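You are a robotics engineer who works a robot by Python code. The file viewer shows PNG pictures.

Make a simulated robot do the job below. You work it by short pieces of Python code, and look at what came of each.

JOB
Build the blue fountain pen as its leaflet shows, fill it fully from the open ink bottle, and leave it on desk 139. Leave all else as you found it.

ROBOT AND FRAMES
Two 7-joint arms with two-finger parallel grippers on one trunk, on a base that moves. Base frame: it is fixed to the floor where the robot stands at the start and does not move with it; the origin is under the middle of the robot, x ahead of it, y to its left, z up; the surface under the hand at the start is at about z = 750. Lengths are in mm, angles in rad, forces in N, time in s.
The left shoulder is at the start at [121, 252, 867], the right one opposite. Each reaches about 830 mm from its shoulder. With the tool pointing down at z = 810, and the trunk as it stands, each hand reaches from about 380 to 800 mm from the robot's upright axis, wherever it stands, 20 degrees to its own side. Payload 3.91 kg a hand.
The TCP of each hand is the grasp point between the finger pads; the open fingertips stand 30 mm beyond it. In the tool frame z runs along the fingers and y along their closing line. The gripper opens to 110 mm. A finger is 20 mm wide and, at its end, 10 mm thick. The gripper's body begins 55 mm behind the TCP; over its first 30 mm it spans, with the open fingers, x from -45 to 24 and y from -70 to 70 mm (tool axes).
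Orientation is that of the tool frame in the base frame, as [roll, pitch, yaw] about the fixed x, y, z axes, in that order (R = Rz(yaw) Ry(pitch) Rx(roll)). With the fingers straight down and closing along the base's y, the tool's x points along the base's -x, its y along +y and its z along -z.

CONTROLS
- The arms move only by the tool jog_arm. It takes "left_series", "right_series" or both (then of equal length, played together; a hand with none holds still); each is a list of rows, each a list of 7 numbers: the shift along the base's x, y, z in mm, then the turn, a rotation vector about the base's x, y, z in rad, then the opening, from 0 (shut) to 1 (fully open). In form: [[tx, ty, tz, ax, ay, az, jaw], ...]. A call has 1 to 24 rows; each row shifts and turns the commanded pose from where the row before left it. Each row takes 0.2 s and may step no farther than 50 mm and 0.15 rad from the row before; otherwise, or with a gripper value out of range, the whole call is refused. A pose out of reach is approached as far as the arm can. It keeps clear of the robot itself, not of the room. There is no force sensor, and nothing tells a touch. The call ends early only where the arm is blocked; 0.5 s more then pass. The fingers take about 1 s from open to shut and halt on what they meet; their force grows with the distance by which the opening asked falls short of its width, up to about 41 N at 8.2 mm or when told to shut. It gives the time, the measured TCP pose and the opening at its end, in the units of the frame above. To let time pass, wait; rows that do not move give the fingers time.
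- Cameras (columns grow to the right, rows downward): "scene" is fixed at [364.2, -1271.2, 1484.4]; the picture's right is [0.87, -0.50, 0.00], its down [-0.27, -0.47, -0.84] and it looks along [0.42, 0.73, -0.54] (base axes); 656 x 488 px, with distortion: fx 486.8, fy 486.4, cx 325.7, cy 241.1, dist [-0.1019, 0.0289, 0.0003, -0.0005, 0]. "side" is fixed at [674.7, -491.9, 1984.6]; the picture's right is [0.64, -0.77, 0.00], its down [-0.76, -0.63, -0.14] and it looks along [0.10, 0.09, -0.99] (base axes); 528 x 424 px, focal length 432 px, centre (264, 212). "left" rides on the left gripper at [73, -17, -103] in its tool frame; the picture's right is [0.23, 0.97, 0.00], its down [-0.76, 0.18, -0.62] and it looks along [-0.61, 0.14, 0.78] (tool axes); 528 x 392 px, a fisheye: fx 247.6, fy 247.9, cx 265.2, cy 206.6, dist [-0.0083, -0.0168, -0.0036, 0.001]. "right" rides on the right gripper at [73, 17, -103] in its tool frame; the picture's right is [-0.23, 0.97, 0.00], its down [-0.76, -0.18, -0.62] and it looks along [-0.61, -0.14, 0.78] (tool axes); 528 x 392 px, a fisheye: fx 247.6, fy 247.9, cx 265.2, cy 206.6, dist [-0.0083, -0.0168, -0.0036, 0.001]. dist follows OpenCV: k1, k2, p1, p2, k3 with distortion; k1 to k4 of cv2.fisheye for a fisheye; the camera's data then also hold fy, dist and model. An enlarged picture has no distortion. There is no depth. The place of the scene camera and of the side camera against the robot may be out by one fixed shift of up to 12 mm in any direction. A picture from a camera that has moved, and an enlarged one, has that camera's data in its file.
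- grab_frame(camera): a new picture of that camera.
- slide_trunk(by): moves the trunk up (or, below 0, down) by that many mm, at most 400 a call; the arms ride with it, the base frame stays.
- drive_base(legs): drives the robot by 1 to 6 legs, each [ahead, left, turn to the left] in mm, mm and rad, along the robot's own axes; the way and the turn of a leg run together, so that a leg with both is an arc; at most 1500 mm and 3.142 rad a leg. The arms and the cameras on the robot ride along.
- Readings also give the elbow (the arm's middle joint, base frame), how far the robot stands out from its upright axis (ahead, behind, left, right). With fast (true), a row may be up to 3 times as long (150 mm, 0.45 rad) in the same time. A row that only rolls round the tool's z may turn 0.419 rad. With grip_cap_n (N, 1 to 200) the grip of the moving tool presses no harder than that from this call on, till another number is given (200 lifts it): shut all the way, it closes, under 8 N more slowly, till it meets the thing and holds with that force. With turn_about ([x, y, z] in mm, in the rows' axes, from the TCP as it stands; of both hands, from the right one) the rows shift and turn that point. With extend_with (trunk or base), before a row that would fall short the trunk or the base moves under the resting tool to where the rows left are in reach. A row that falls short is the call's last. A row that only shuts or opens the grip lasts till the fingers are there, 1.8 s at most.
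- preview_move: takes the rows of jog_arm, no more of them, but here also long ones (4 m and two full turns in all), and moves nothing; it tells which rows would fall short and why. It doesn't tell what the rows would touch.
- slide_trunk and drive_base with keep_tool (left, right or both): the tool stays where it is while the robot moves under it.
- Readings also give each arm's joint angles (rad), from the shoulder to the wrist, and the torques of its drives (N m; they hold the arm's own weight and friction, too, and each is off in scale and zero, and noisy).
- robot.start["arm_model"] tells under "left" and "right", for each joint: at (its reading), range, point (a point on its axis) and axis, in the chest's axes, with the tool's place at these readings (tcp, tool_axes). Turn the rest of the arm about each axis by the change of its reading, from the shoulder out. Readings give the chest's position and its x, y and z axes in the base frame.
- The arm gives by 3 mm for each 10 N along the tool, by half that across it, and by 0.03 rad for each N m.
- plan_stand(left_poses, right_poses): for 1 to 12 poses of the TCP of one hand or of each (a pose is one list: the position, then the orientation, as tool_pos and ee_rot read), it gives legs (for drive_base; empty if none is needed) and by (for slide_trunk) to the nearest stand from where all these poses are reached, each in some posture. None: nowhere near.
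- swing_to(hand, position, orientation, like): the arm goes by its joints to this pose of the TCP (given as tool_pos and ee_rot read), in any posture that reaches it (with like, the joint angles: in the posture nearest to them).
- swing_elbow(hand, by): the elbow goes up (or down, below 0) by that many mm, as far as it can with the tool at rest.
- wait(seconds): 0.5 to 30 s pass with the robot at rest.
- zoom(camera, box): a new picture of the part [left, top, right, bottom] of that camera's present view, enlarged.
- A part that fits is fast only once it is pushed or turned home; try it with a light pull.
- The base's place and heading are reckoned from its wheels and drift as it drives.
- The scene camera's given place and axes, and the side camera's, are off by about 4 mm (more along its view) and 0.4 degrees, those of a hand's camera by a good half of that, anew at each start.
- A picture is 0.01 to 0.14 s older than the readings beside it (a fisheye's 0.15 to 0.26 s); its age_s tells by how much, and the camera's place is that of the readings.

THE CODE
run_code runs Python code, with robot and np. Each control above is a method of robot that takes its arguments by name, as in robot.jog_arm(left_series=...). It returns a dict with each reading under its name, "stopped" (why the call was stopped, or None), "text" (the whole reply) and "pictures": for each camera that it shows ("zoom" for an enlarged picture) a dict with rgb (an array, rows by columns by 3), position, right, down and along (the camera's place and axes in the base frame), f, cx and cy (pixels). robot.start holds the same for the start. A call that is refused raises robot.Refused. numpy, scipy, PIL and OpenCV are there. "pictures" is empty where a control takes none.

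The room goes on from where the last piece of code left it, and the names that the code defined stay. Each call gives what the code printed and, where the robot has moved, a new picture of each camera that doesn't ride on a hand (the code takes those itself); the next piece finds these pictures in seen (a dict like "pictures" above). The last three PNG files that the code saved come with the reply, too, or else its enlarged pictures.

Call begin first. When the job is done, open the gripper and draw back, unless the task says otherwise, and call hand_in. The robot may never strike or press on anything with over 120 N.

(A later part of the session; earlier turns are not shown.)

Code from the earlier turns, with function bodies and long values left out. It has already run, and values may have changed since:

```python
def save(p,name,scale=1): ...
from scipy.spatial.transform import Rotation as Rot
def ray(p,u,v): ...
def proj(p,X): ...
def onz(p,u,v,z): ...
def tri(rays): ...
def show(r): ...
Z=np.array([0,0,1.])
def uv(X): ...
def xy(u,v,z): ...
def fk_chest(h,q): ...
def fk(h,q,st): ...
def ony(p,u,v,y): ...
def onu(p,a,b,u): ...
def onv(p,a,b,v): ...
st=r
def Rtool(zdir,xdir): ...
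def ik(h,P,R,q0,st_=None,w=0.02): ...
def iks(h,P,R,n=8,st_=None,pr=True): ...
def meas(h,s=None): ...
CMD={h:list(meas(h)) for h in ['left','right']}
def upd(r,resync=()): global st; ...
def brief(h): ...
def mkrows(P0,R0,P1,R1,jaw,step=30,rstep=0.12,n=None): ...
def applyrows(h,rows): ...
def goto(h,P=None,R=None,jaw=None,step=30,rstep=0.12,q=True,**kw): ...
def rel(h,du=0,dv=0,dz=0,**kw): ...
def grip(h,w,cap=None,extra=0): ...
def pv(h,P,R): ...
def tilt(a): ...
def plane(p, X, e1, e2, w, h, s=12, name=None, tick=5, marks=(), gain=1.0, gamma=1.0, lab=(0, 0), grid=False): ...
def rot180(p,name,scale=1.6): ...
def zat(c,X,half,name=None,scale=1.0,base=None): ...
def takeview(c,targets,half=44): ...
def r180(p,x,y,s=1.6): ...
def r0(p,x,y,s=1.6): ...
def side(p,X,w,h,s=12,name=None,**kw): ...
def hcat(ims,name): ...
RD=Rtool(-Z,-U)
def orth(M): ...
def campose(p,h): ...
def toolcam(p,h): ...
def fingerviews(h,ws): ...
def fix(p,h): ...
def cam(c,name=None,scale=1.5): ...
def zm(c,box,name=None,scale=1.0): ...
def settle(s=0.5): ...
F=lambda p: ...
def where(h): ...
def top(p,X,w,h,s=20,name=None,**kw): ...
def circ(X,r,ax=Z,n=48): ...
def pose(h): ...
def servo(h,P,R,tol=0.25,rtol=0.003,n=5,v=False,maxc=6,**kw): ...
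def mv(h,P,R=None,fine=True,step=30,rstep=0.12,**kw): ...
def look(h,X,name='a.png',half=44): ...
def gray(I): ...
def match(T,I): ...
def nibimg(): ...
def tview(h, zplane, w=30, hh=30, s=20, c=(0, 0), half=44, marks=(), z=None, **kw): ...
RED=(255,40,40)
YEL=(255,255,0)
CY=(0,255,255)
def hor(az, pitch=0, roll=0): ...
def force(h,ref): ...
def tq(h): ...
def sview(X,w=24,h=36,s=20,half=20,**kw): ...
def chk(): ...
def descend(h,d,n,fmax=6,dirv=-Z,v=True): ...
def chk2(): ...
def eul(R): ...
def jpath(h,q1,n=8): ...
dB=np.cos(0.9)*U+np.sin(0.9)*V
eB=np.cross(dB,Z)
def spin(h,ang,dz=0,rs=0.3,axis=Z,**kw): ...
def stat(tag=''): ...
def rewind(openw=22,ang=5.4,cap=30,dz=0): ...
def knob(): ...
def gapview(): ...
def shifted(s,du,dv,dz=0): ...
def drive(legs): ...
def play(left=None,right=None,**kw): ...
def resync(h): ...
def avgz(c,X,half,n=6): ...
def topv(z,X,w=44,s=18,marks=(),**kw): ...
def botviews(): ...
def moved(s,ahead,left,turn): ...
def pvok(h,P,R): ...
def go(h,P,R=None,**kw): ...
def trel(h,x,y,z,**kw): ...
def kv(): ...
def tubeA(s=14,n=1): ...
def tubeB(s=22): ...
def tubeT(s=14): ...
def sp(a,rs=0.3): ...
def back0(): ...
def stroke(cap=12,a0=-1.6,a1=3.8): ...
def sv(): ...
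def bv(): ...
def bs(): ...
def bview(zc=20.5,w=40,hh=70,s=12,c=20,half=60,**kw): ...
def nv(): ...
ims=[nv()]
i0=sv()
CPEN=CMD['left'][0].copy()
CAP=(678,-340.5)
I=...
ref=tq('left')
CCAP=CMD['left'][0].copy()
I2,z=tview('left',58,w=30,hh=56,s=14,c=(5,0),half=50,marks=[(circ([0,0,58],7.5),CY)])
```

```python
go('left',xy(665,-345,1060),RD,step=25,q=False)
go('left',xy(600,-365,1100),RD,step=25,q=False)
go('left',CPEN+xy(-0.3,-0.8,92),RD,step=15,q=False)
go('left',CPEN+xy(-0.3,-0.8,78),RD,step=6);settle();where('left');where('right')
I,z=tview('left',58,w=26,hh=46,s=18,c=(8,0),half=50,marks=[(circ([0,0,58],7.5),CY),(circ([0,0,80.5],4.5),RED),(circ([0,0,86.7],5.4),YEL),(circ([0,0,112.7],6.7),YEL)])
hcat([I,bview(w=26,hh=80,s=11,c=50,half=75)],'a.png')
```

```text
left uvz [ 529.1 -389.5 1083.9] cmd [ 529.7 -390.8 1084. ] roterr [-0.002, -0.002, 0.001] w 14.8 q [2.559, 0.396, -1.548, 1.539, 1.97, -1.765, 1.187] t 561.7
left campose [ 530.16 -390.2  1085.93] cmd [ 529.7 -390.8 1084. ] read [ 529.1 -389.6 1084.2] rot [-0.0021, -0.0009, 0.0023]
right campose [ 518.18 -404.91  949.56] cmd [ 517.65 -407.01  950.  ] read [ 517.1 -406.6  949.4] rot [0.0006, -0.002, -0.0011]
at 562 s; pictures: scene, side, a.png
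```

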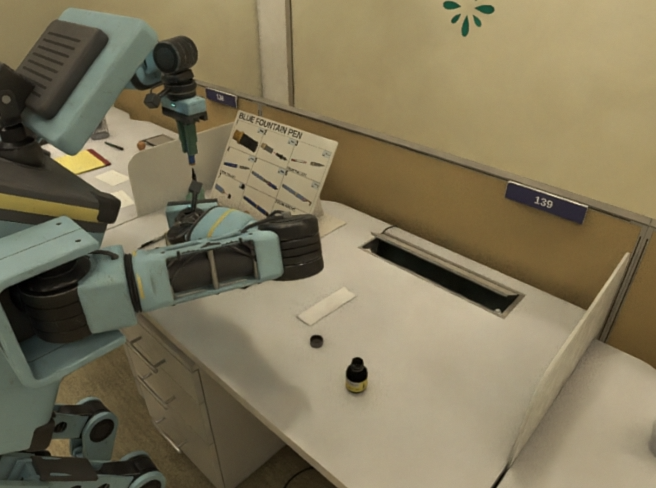

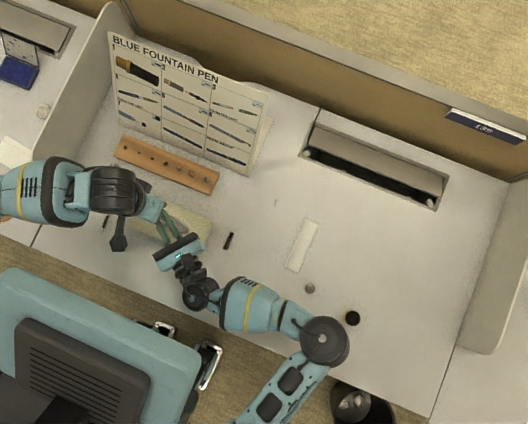

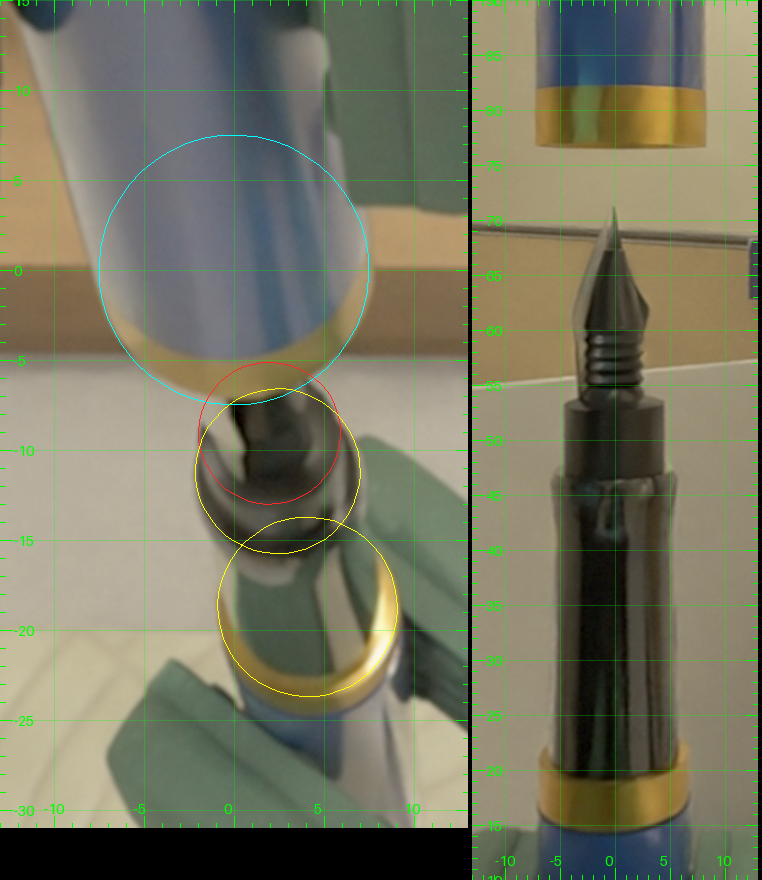

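```python
rel('left',-0.7,0.1,-26,step=6,q=False);settle();ref=tq('left');refr=tq('right')
i0=bview(w=26,hh=44,s=18,c=35,half=50)
descend('left',3,3,4)
rel('left',0,0,-8,step=4,q=False);settle();print(force('left',ref))
descend('left',1.5,9,6);print(force('right',refr))
hcat([i0,bview(w=26,hh=44,s=18,c=25,half=50)],'a.png')
```

```text
cmd [ 529.  -390.7 1055. ] cam [ 527.3 -388.9 1055.3] read [ 527.6 -389.7 1055.4] F [-0.5 -2.  -0.2] w 14.8
cmd [ 529.  -390.7 1052. ] cam [ 529.3 -390.5 1052.3] read [ 528.6 -390.9 1053. ] F [-1.2 -1.5  0.3] w 14.8
cmd [ 529.  -390.7 1049. ] cam [ 529.3 -389.4 1050.8] read [ 528.7 -389.8 1049.6] F [ 1.4 -2.6 -0.4] w 14.8
[-0.55 -0.77  0.47]
cmd [ 529.  -390.7 1039.5] cam [ 528.5 -390.4 1039.9] read [ 529.3 -391.2 1039. ] F [ 1.5 -1.8 -0.9] w 14.8
cmd [ 529.  -390.7 1038. ] cam [ 529.  -389.3 1037.6] read [ 528.9 -390.5 1037.4] F [-0.2 -1.   0.2] w 14.8
cmd [ 529.  -390.7 1036.5] cam [ 529.9 -389.7 1037.3] read [ 529.2 -390.9 1036.8] F [-0.8 -0.1  0.3] w 14.8
cmd [ 529.  -390.7 1035. ] cam [ 528.  -390.1 1035.5] read [ 528.7 -391.1 1035.6] F [-1.1 -0.1  0.3] w 14.8
cmd [ 529.  -390.7 1033.5] cam [ 528.5 -390.8 1035. ] read [ 529.  -390.6 1033.8] F [ 0.8 -2.   0.2] w 14.8
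cmd [ 529.  -390.7 1032. ] cam [ 530.  -389.9 1032.9] read [ 528.7 -390.9 1032.8] F [-0.5 -1.4  0.6] w 14.8
cmd [ 529.  -390.7 1030.5] cam [ 529.1 -390.8 1029.5] read [ 529.4 -390.  1030.3] F [-0.5  0.   1.6] w 14.8
cmd [ 529.  -390.7 1029. ] cam [ 529.7 -388.9 1029.2] read [ 530.1 -389.9 1028.8] F [-0.  -1.1  0.4] w 14.8
cmd [ 529.  -390.7 1027.5] cam [ 528.8 -389.8 1028.3] read [ 529.  -390.2 1028.4] F [-1.6  0.2  3. ] w 14.8
[-0.14 -1.02 -2.54]
at 578 s; pictures: scene, side, a.png
```

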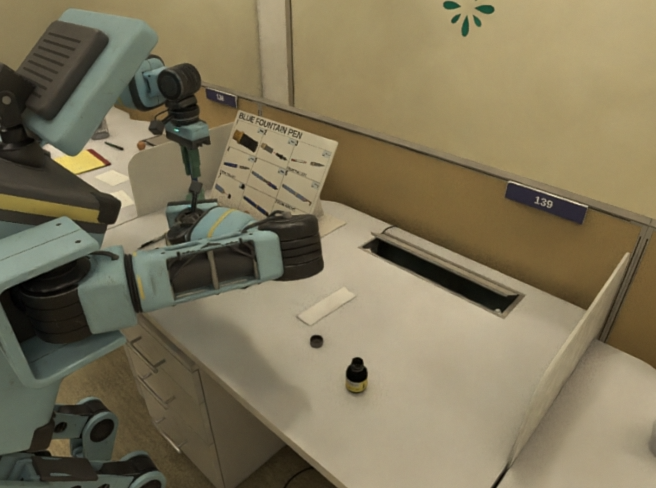

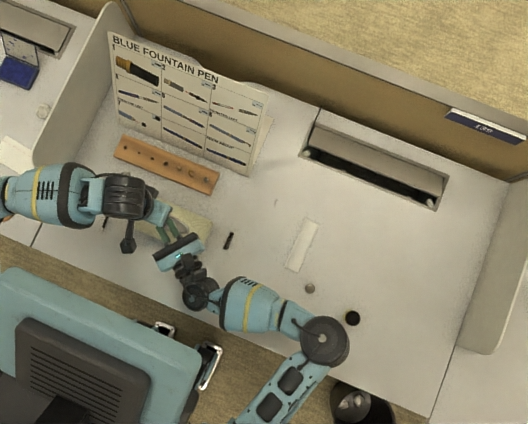

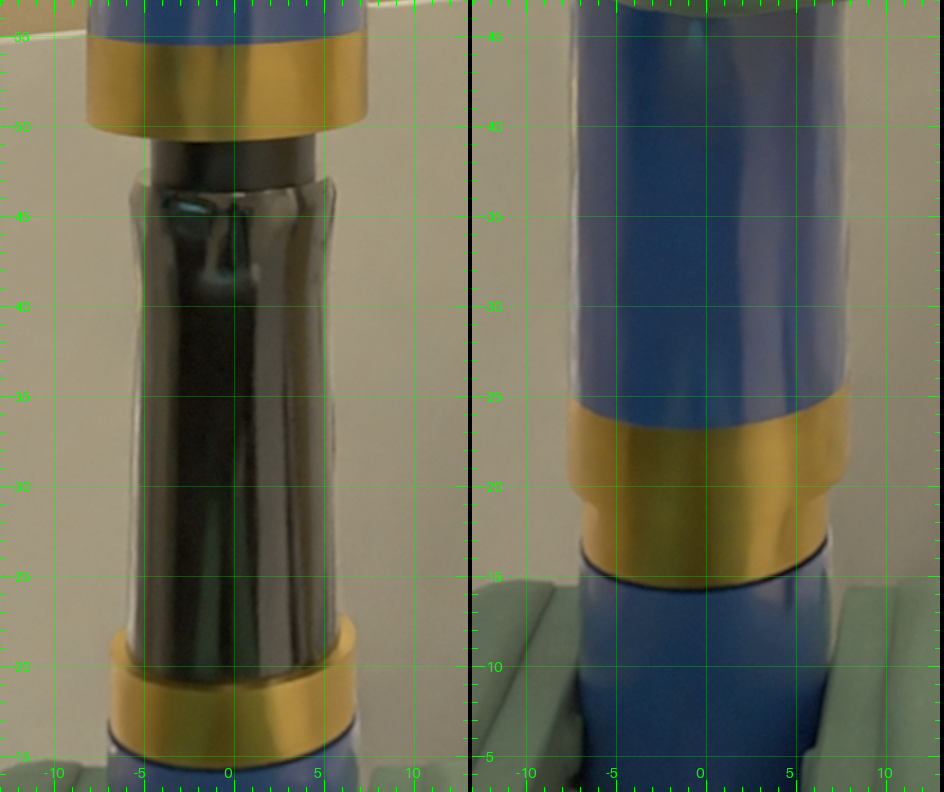

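```python
def jv(): return bview(w=20,hh=22,s=20,c=21,half=44)
ims=[jv()]
for k in range(6):
    rel('left',0,0,-1.8,q=False);settle();f=force('left',ref);print(uv(meas('left')[0]).round(1),meas('right')[0][2],f.round(1),force('right',refr).round(1));ims.append(jv())
    if f[2]>16: break
hcat(ims[:4],'a.png');hcat(ims[3:],'b.png')
```

```text
[ 529.2 -390.6 1027.3] 948.9 [ 0.8 -0.5  2.1] [ 0.5  0.2 -4.3]
[ 529.2 -391.5 1027.3] 948.4 [-0.5 -0.3  6.1] [ 0.6 -1.5 -6.9]
[ 529.2 -391.3 1027. ] 947.8 [-0.2 -0.2  9.4] [ 1.2  0.1 -9.9]
[ 529.3 -391.4 1026.4] 946.4 [ 0.3 -0.1 12.3] [  1.6  -0.5 -13.3]
[ 527.7 -391.1 1026.3] 945.9 [ 0.4  1.3 16.6] [  2.4  -0.5 -16.5]
at 583 s; pictures: scene, side, a.png, b.png
```

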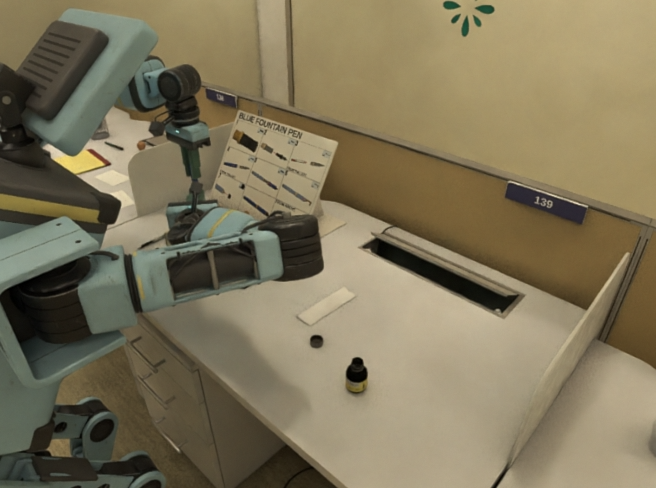

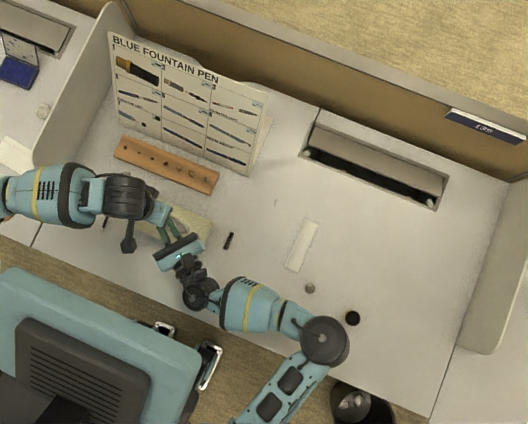

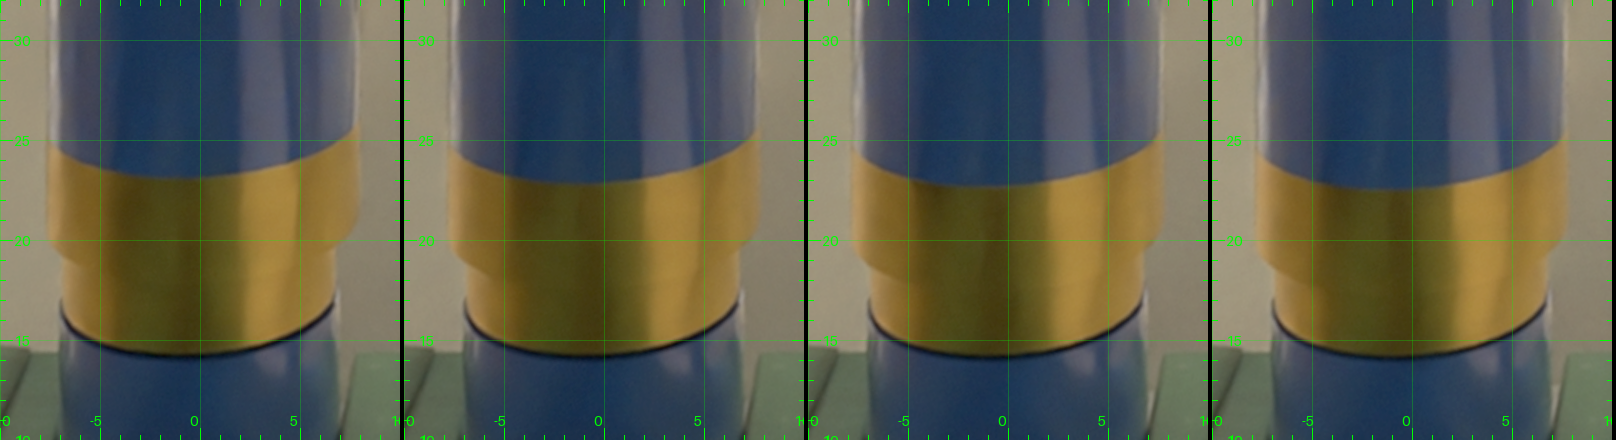

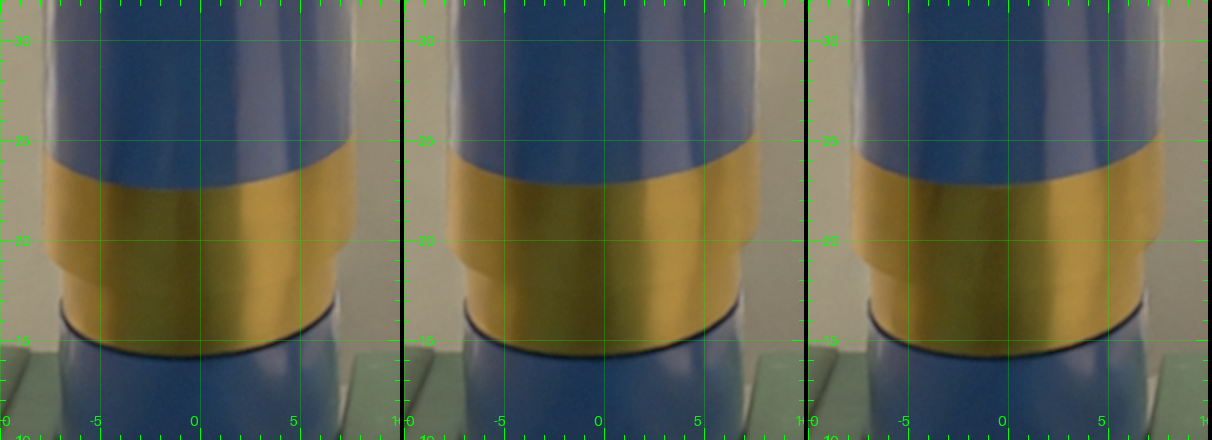

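```python
rel('left',0,0,10.3,step=3,q=False);settle();print(force('left',ref),force('right',refr));ims=[jv()]
rel('left',0,0,2.8,step=2,q=False);settle();print(force('left',ref),force('right',refr));ims.append(jv())
rel('left',0,0,-2.8,step=2,q=False);settle();print(force('left',ref),force('right',refr));ims.append(jv())
hcat(ims,'a.png');where('left');where('right')
```

```text
[ 1.12 -1.25  2.75] [ 0.26  0.9  -0.38]
[-0.25  0.7  -3.24] [-0.02  0.89  2.84]
[ 1.   -1.58 -0.41] [-0.43 -1.48  0.26]
left campose [ 529.32 -389.53 1029.42] cmd [ 529.  -390.7 1028.8] read [ 528.6 -390.3 1029.1] rot [-0.0037, -0.0011, 0.0014]
right campose [ 518.58 -404.8   948.27] cmd [ 517.65 -407.01  950.  ] read [ 517.1 -406.3  949.8] rot [0.0016, -0.0006, -0.0019]
at 587 s; pictures: scene, side, a.png
```

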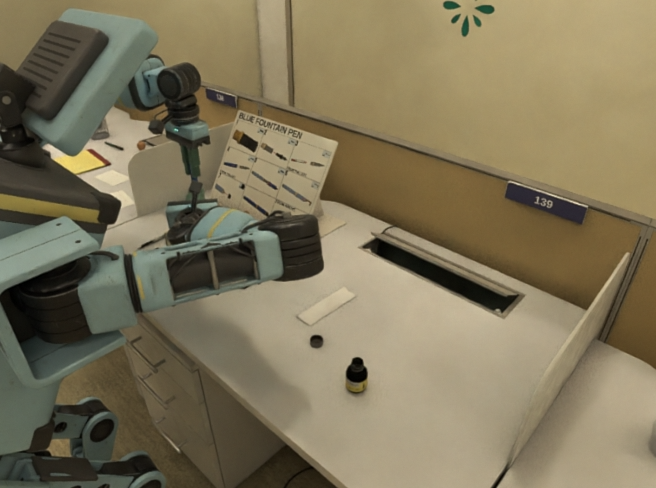

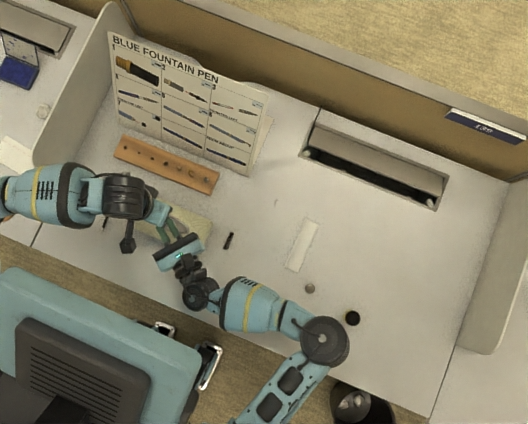

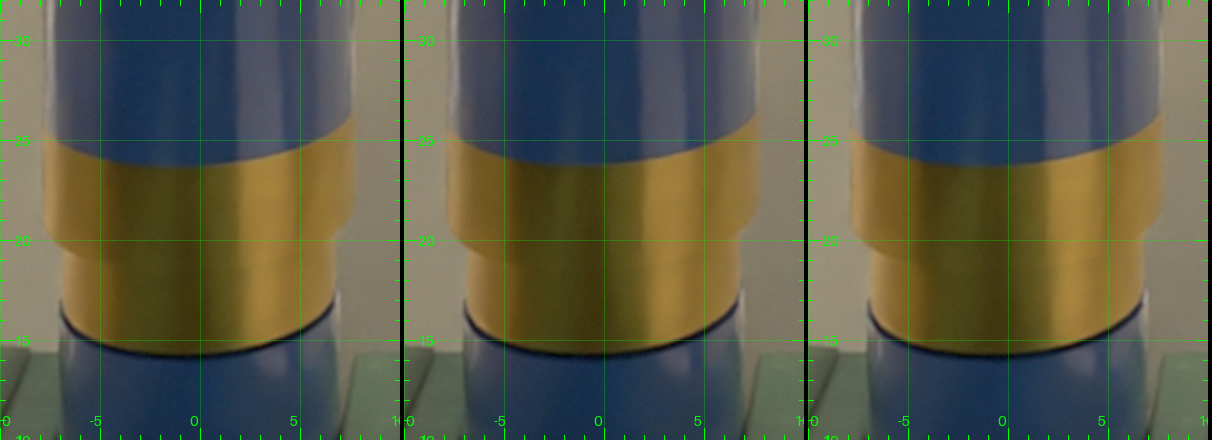

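```python
ims=[]
for d in (-3,-3,-3,9,3.5,-3.5):
    rel('left',0,0,d,step=3,q=False);settle();print(d,force('left',ref).round(1),force('right',refr).round(1));ims.append(bview(w=16,hh=18,s=18,c=21,half=44))
hcat(ims,'a.png')
```

```text
-3 [-0.6 -0.7  3.9] [ 0.6 -0.4 -5.2]
-3 [-0.1 -0.   7.9] [  0.9  -1.1 -10. ]
-3 [-0.1 -0.4 12.3] [  1.8  -0.8 -14.4]
9 [ 0.2 -0.3  1.5] [ 0.7  0.4 -0.9]
3.5 [-0.9 -0.6 -5.8] [-0.1  0.6  4.2]
-3.5 [-0.8 -0.5 -0.3] [ 0.  -1.3  0.1]
at 593 s; pictures: scene, side, a.png
```

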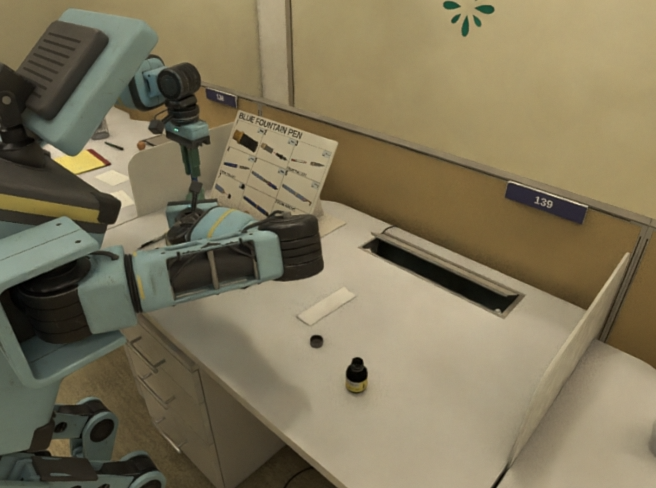

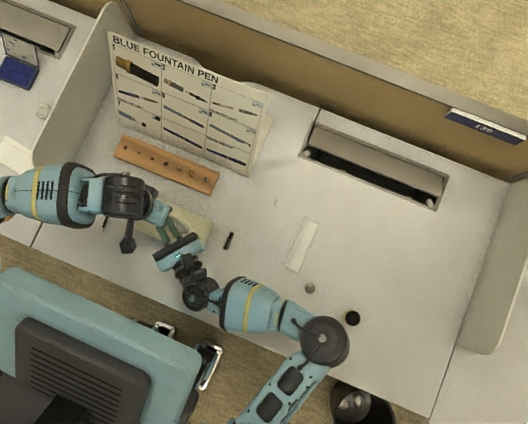

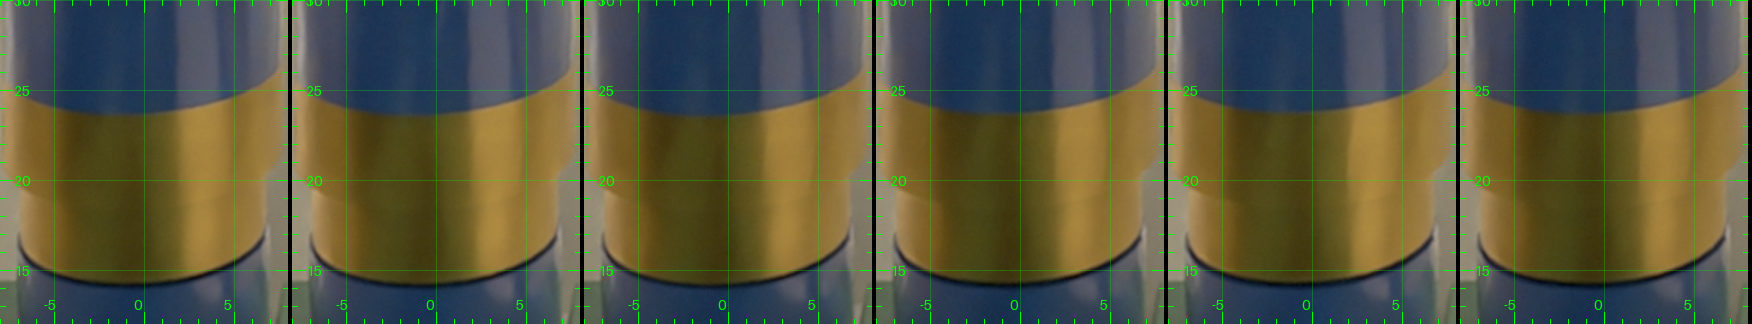

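```python
grip('right',30);settle()
rel('left',0,0,-16,step=8,q=False)
go('right',CMD['right'][0]+17*Z,step=8);settle()
i0=bview(w=40,hh=60,s=12,c=10,half=60)
hcat([i0],'a.png')
```

```text
right width 30.5
right uvz [ 517.2 -406.9  967.7] cmd [ 517.7 -407.   967. ] roterr [-0.0, -0.002, -0.003] w 30.5 q [2.145, 0.449, -1.943, 2.149, -0.463, -0.873, -1.159] t 596.3
at 597 s; pictures: scene, side, a.png
```

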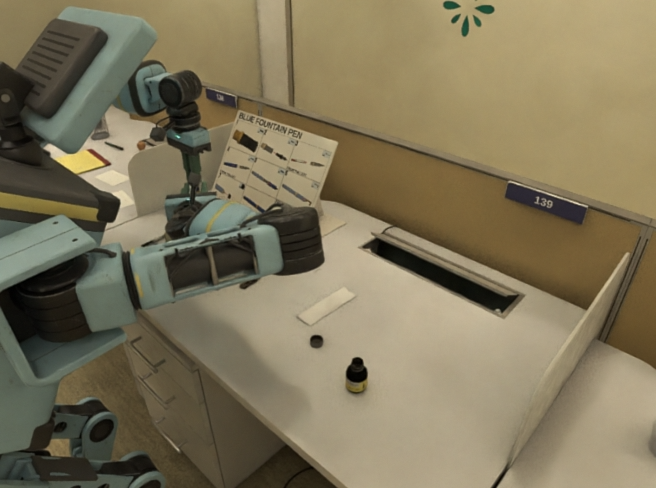

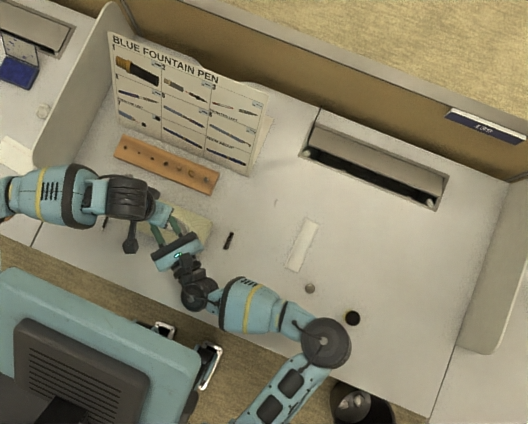

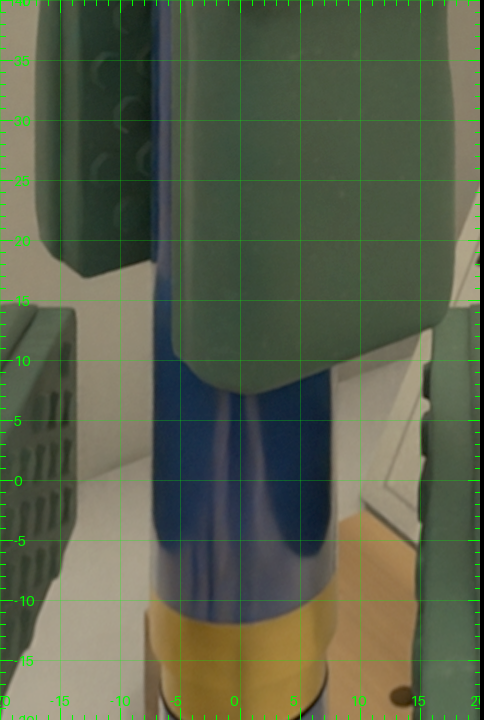

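```python
trel('right',0,0.3,0);settle();ref=tq('left');refr=tq('right')
grip('right',0,cap=38);settle();print(force('left',ref),force('right',refr))
grip('left',28);settle();where('left');where('right');CPEN2=CMD['left'][0].copy()
I0,z=tview('left',0.5,w=26,hh=36,s=18,c=(0,0),half=50,marks=[(circ([0,0,0.5],7.5),YEL),(circ([0,0,-9.5],2.4),RED)])
rel('left',0,0,60,step=15,q=False);settle();i1=bview(w=26,hh=60,s=14,c=35,half=60)
CLIP=uv(CCAP)[:2]+[0.3,-42.3]
go('left',xy(660,-385,1040),RD,step=25,q=False)
grip('left',9)
go('left',xy(*CLIP,880),RD,step=25);settle();where('left')
I,z=tview('left',45.5,w=26,hh=36,s=18,marks=[(circ([0,0,45.5],7.5),YEL),(circ([0,0,45.5],3.2),RED)])
hcat([I0,i1,I],'a.png')
```

```text
right width 14.1
[-1.51  1.45  0.08] [1.17 0.5  0.11]
left width 28.8
left campose [ 528.6  -389.72 1013.19] cmd [ 529.  -390.7 1012.8] read [ 528.3 -390.2 1012.8] rot [-0.0007, 0.0, 0.0022]
right campose [ 518.21 -405.92  967.05] cmd [ 517.89 -407.2   967.  ] read [ 517.4 -407.   967.3] rot [0.0002, -0.0006, -0.0013]
left width 8.7
left uvz [ 675.9 -382.1  879.4] cmd [ 677.8 -382.8  880. ] roterr [-0.003, 0.0, 0.001] w 8.7 q [2.155, 0.185, -1.677, 0.953, 1.662, -1.511, 0.764] t 605.9
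left campose [ 676.13 -382.41  879.5 ] cmd [ 677.8 -382.8  880. ] read [ 676.3 -381.7  879.2] rot [-0.0022, 0.0022, 0.0009]
at 606 s; pictures: scene, side, a.png
```

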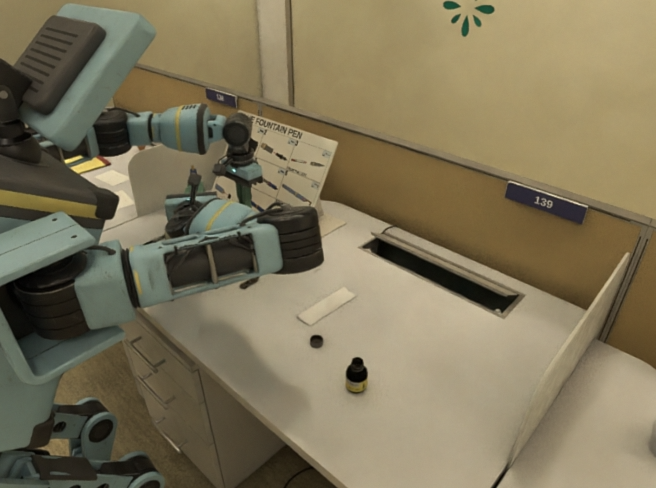

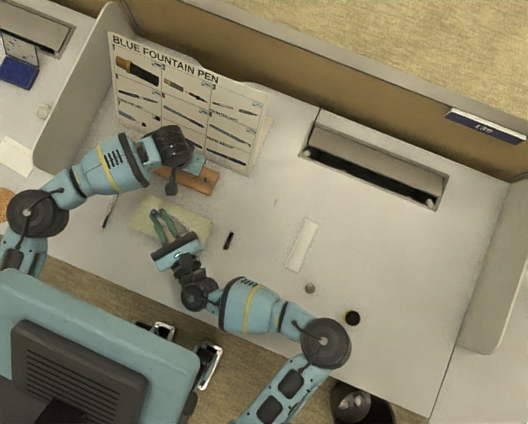

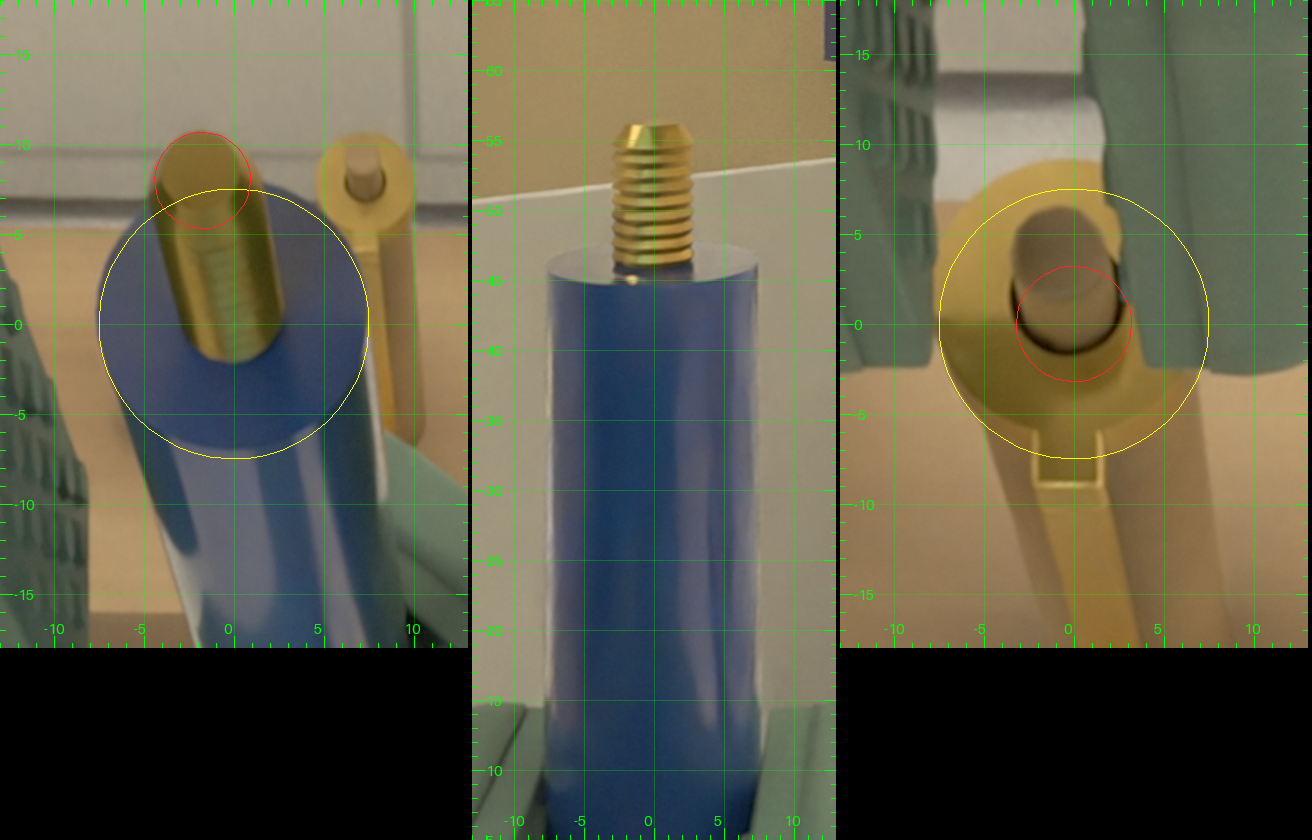

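```python
rel('left',1.3,0.3,-13,step=5,q=False);settle();ref=tq('left')
descend('left',0.9,8,3.5)
I,z=tview('left',30,w=26,hh=36,s=18,marks=[(circ([0,0,30],7.5),YEL),(circ([0,0,30],3.2),RED)]);I.save('a.png')
```

```text
cmd [ 679.1 -382.5  866.1] cam [ 677.6 -382.2  866. ] read [ 678.7 -382.   866.2] F [-0.7  2.   0.7] w 8.7
cmd [ 679.1 -382.5  865.2] cam [ 678.7 -381.4  866.9] read [ 679.3 -382.1  865.4] F [-1.2  1.2  0.1] w 8.7
cmd [ 679.1 -382.5  864.3] cam [ 678.7 -381.4  867. ] read [ 679.3 -382.1  865.5] F [-0.5  0.7 -0.2] w 8.7
cmd [ 679.1 -382.5  863.4] cam [ 678.7 -381.3  866.9] read [ 679.3 -382.1  865.3] F [-1.4  1.9  1.5] w 8.7
cmd [ 679.1 -382.5  862.5] cam [ 678.7 -381.4  866.8] read [ 679.3 -382.1  865.3] F [-1.4  1.9  4.4] w 8.7
at 612 s; pictures: scene, side, a.png
```

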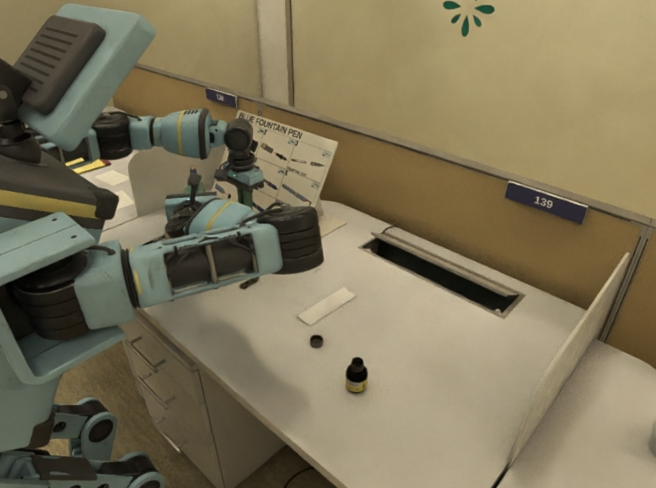

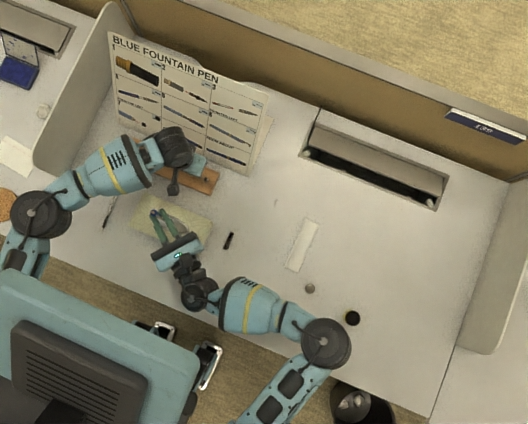

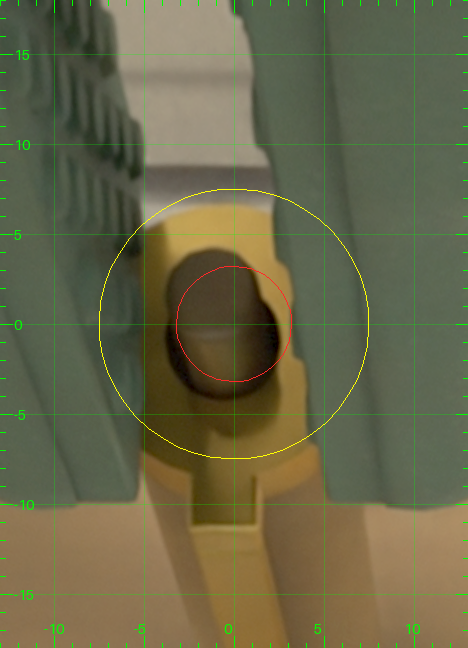

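```python
rel('left',0,0,3.5,q=False);rel('left',-0.8,0.5,0,q=False);grip('left',24)
rel('left',0,0,-3.9,step=2,q=False);settle();where('left')
mk=[(circ([0,0,27.4],7.5),YEL),(circ([0,0,27.4],3.2),RED),(circ([0,0,30],7.5),CY)]
I0,z=tview('left',27.4,w=30,hh=36,s=18,marks=mk)
grip('left',0,cap=12);settle();ref=tq('left')
I1,z=tview('left',27.4,w=30,hh=36,s=18,marks=mk)
rel('left',0,0,2.5,step=1.5,q=False);settle();print(force('left',ref),st['left_width'])
I2,z=tview('left',27.4,w=30,hh=36,s=18,marks=mk)
hcat([I0,I1,I2],'a.png')
```

```text
left width 23.7
left campose [ 677.76 -381.72  862.45] cmd [ 678.3 -382.   862.1] read [ 678.5 -381.2  861.9] rot [-0.0021, 0.0002, 0.002]
left width 14.4
[-0.52  1.21 -0.16] 14.4
at 618 s; pictures: scene, side, a.png
```

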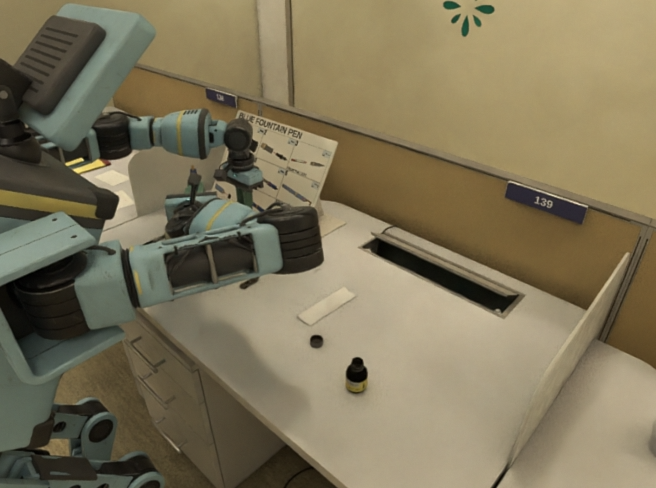

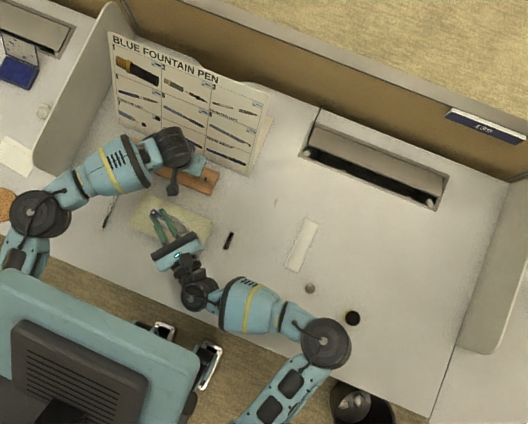

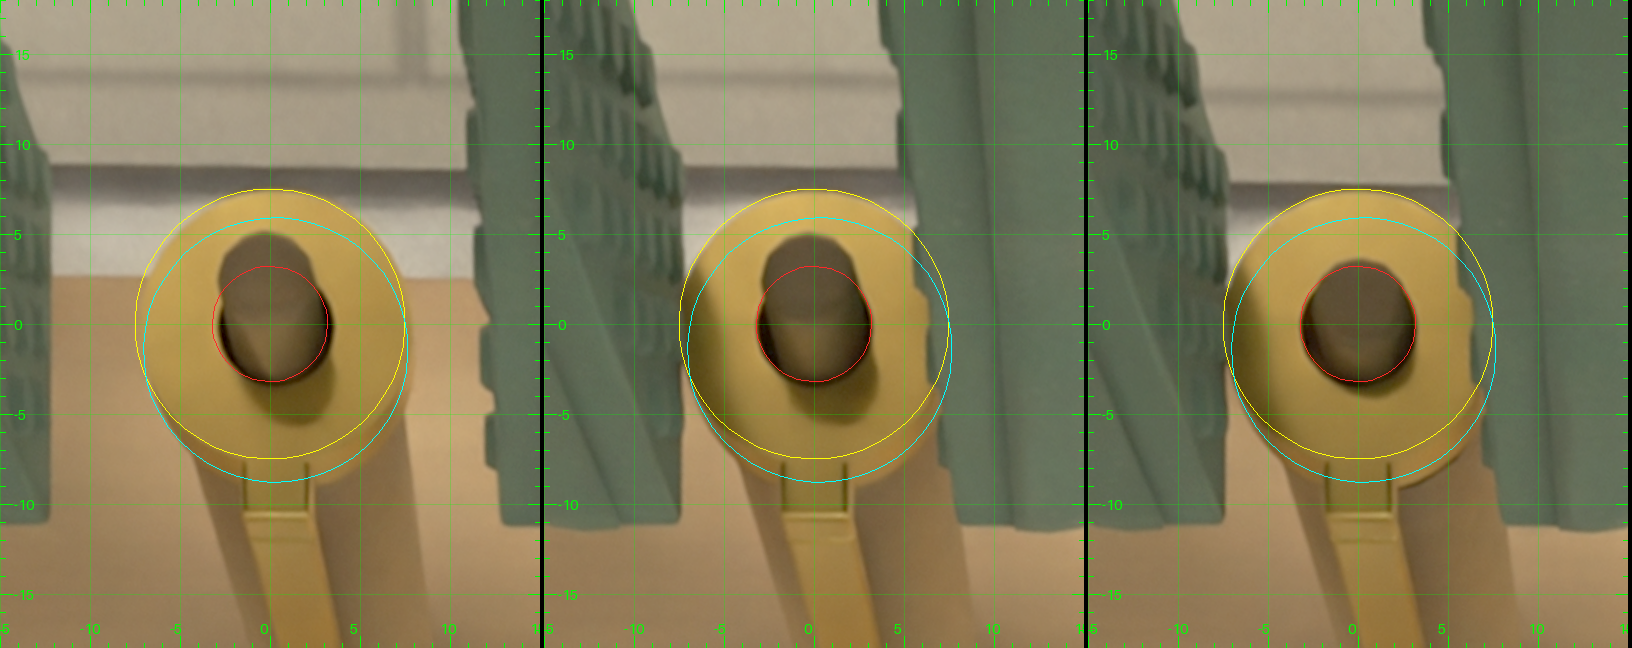

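```python
rel('left',0,0,6,step=2,q=False);grip('left',0,cap=18);rel('left',-2,0,2,step=2,q=False);rel('left',0,0,55,step=10,q=False);settle()
I0,z=tview('left',27.4,w=30,hh=50,s=14,c=(8,0),marks=mk)
RC=Rot.from_rotvec([0,0,0.9]).as_matrix()@RD
go('left',xy(665,-385,1060),RD,step=25,q=False)
go('left',xy(610,-385,1115),RC,step=20,q=False)
# cap top at right z+46.1; ring bottom at left tool z 30; clip arm ends about 46 below the ring
zcap=967.2+46.1
go('left',np.r_[CPEN2[:2],zcap+30+62]-2*dB,RC,step=15);settle();where('left')
hcat([I0,bview(w=30,hh=70,s=12,c=62,half=70)],'a.png')
```

```text
left width 13.7
left uvz [ 526.3 -391.4 1106.6] cmd [ 527.8 -392.3 1105.3] roterr [0.001, -0.003, 0.002] w 13.7 q [2.567, 0.38, -1.501, 1.506, 1.974, -1.819, 2.093] t 627.3
left campose [ 526.77 -391.56 1106.25] cmd [ 527.76 -392.27 1105.3 ] read [ 526.7 -391.4 1106.5] rot [0.0003, -0.0008, 0.0027]
at 628 s; pictures: scene, side, a.png
```

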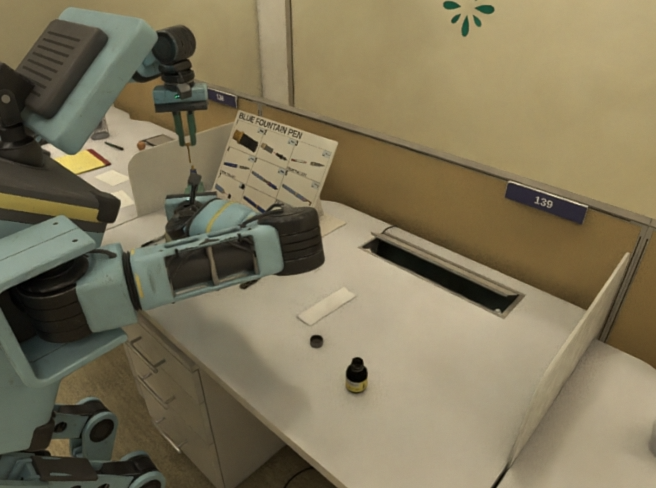

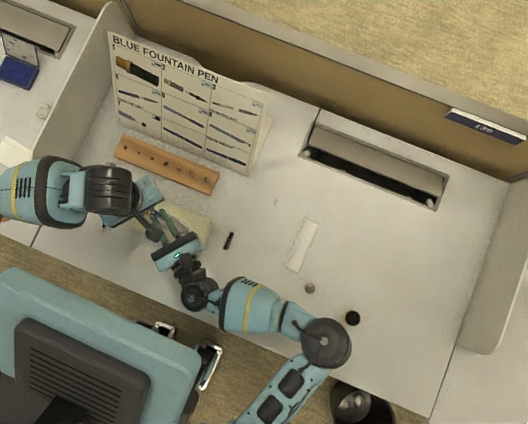

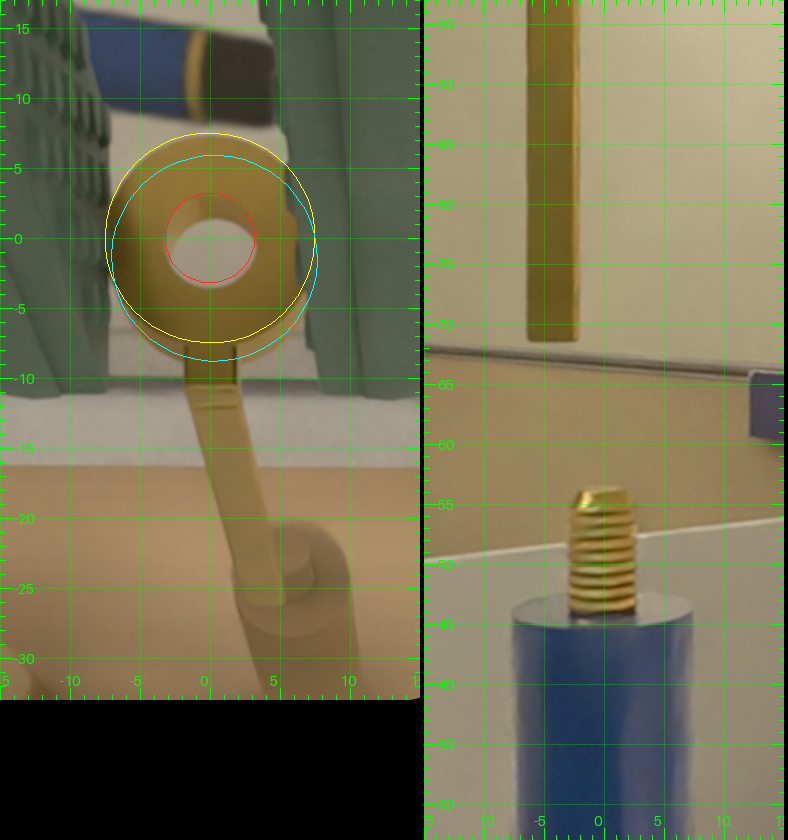

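```python
goto('left',CMD['left'][0]+0.8*eB-30*Z,step=8,q=False);goto('left',CMD['left'][0]+1.8*dB-20*Z,step=5,q=False);settle();where('left')
def cv_(zs=32.5):
    I,z=tview('left',30,w=24,hh=30,s=24,marks=[(circ([0,0,30],3.2),RED),(circ([0,0,zs],2.0),CY),(circ([0,0,zs+10],7.5),YEL)])
    return [I,bview(w=26,hh=30,s=24,c=55,half=44)]
hcat(cv_(),'a.png')
```

```text
left campose [ 528.77 -390.05 1056.56] cmd [ 529.5  -391.35 1055.3 ] read [ 528.  -391.4 1056.1] rot [0.0013, -0.0021, 0.002]
at 631 s; pictures: scene, side, a.png
```

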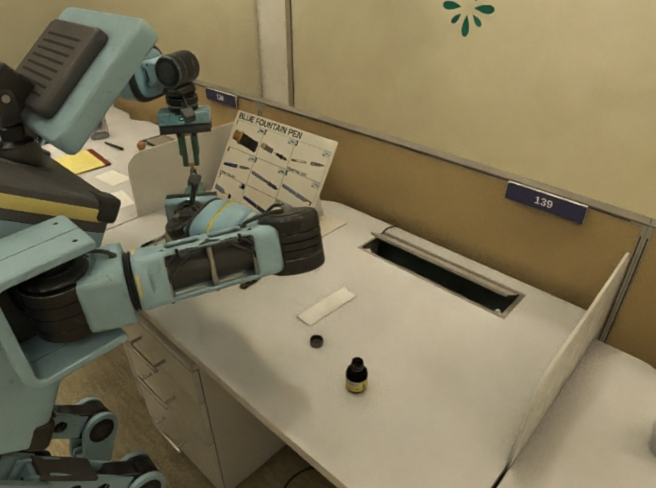

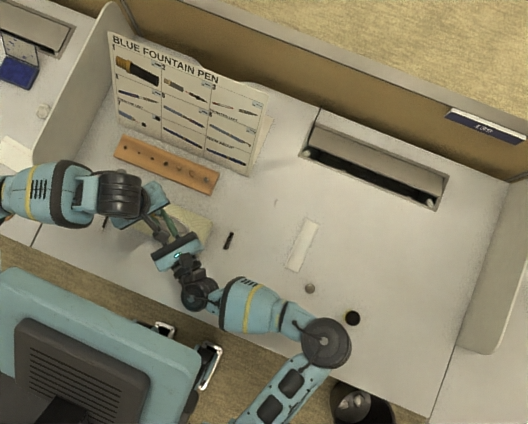

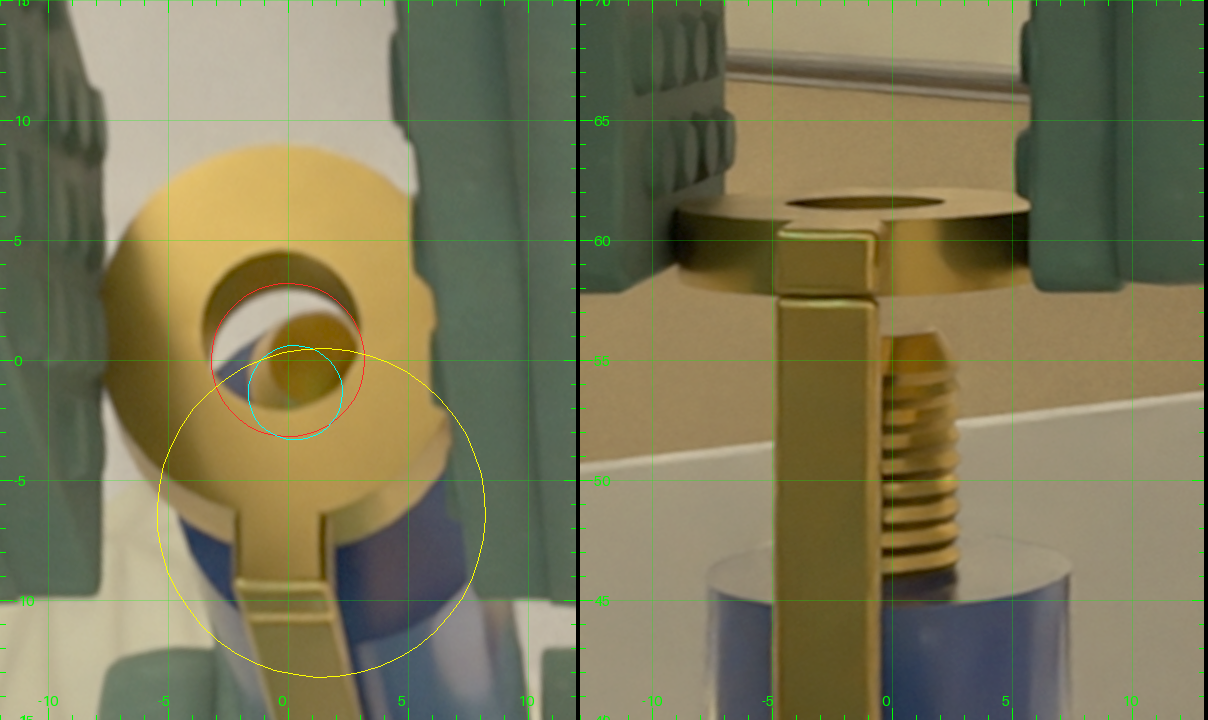

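```python
goto('left',CMD['left'][0]+0.9*eB+1.6*dB-1.0*Z,q=False);settle();ref=tq('left');refr=tq('right')
hcat(cv_(31.6),'a.png')
```

```text
at 632 s; pictures: scene, side, a.png
```

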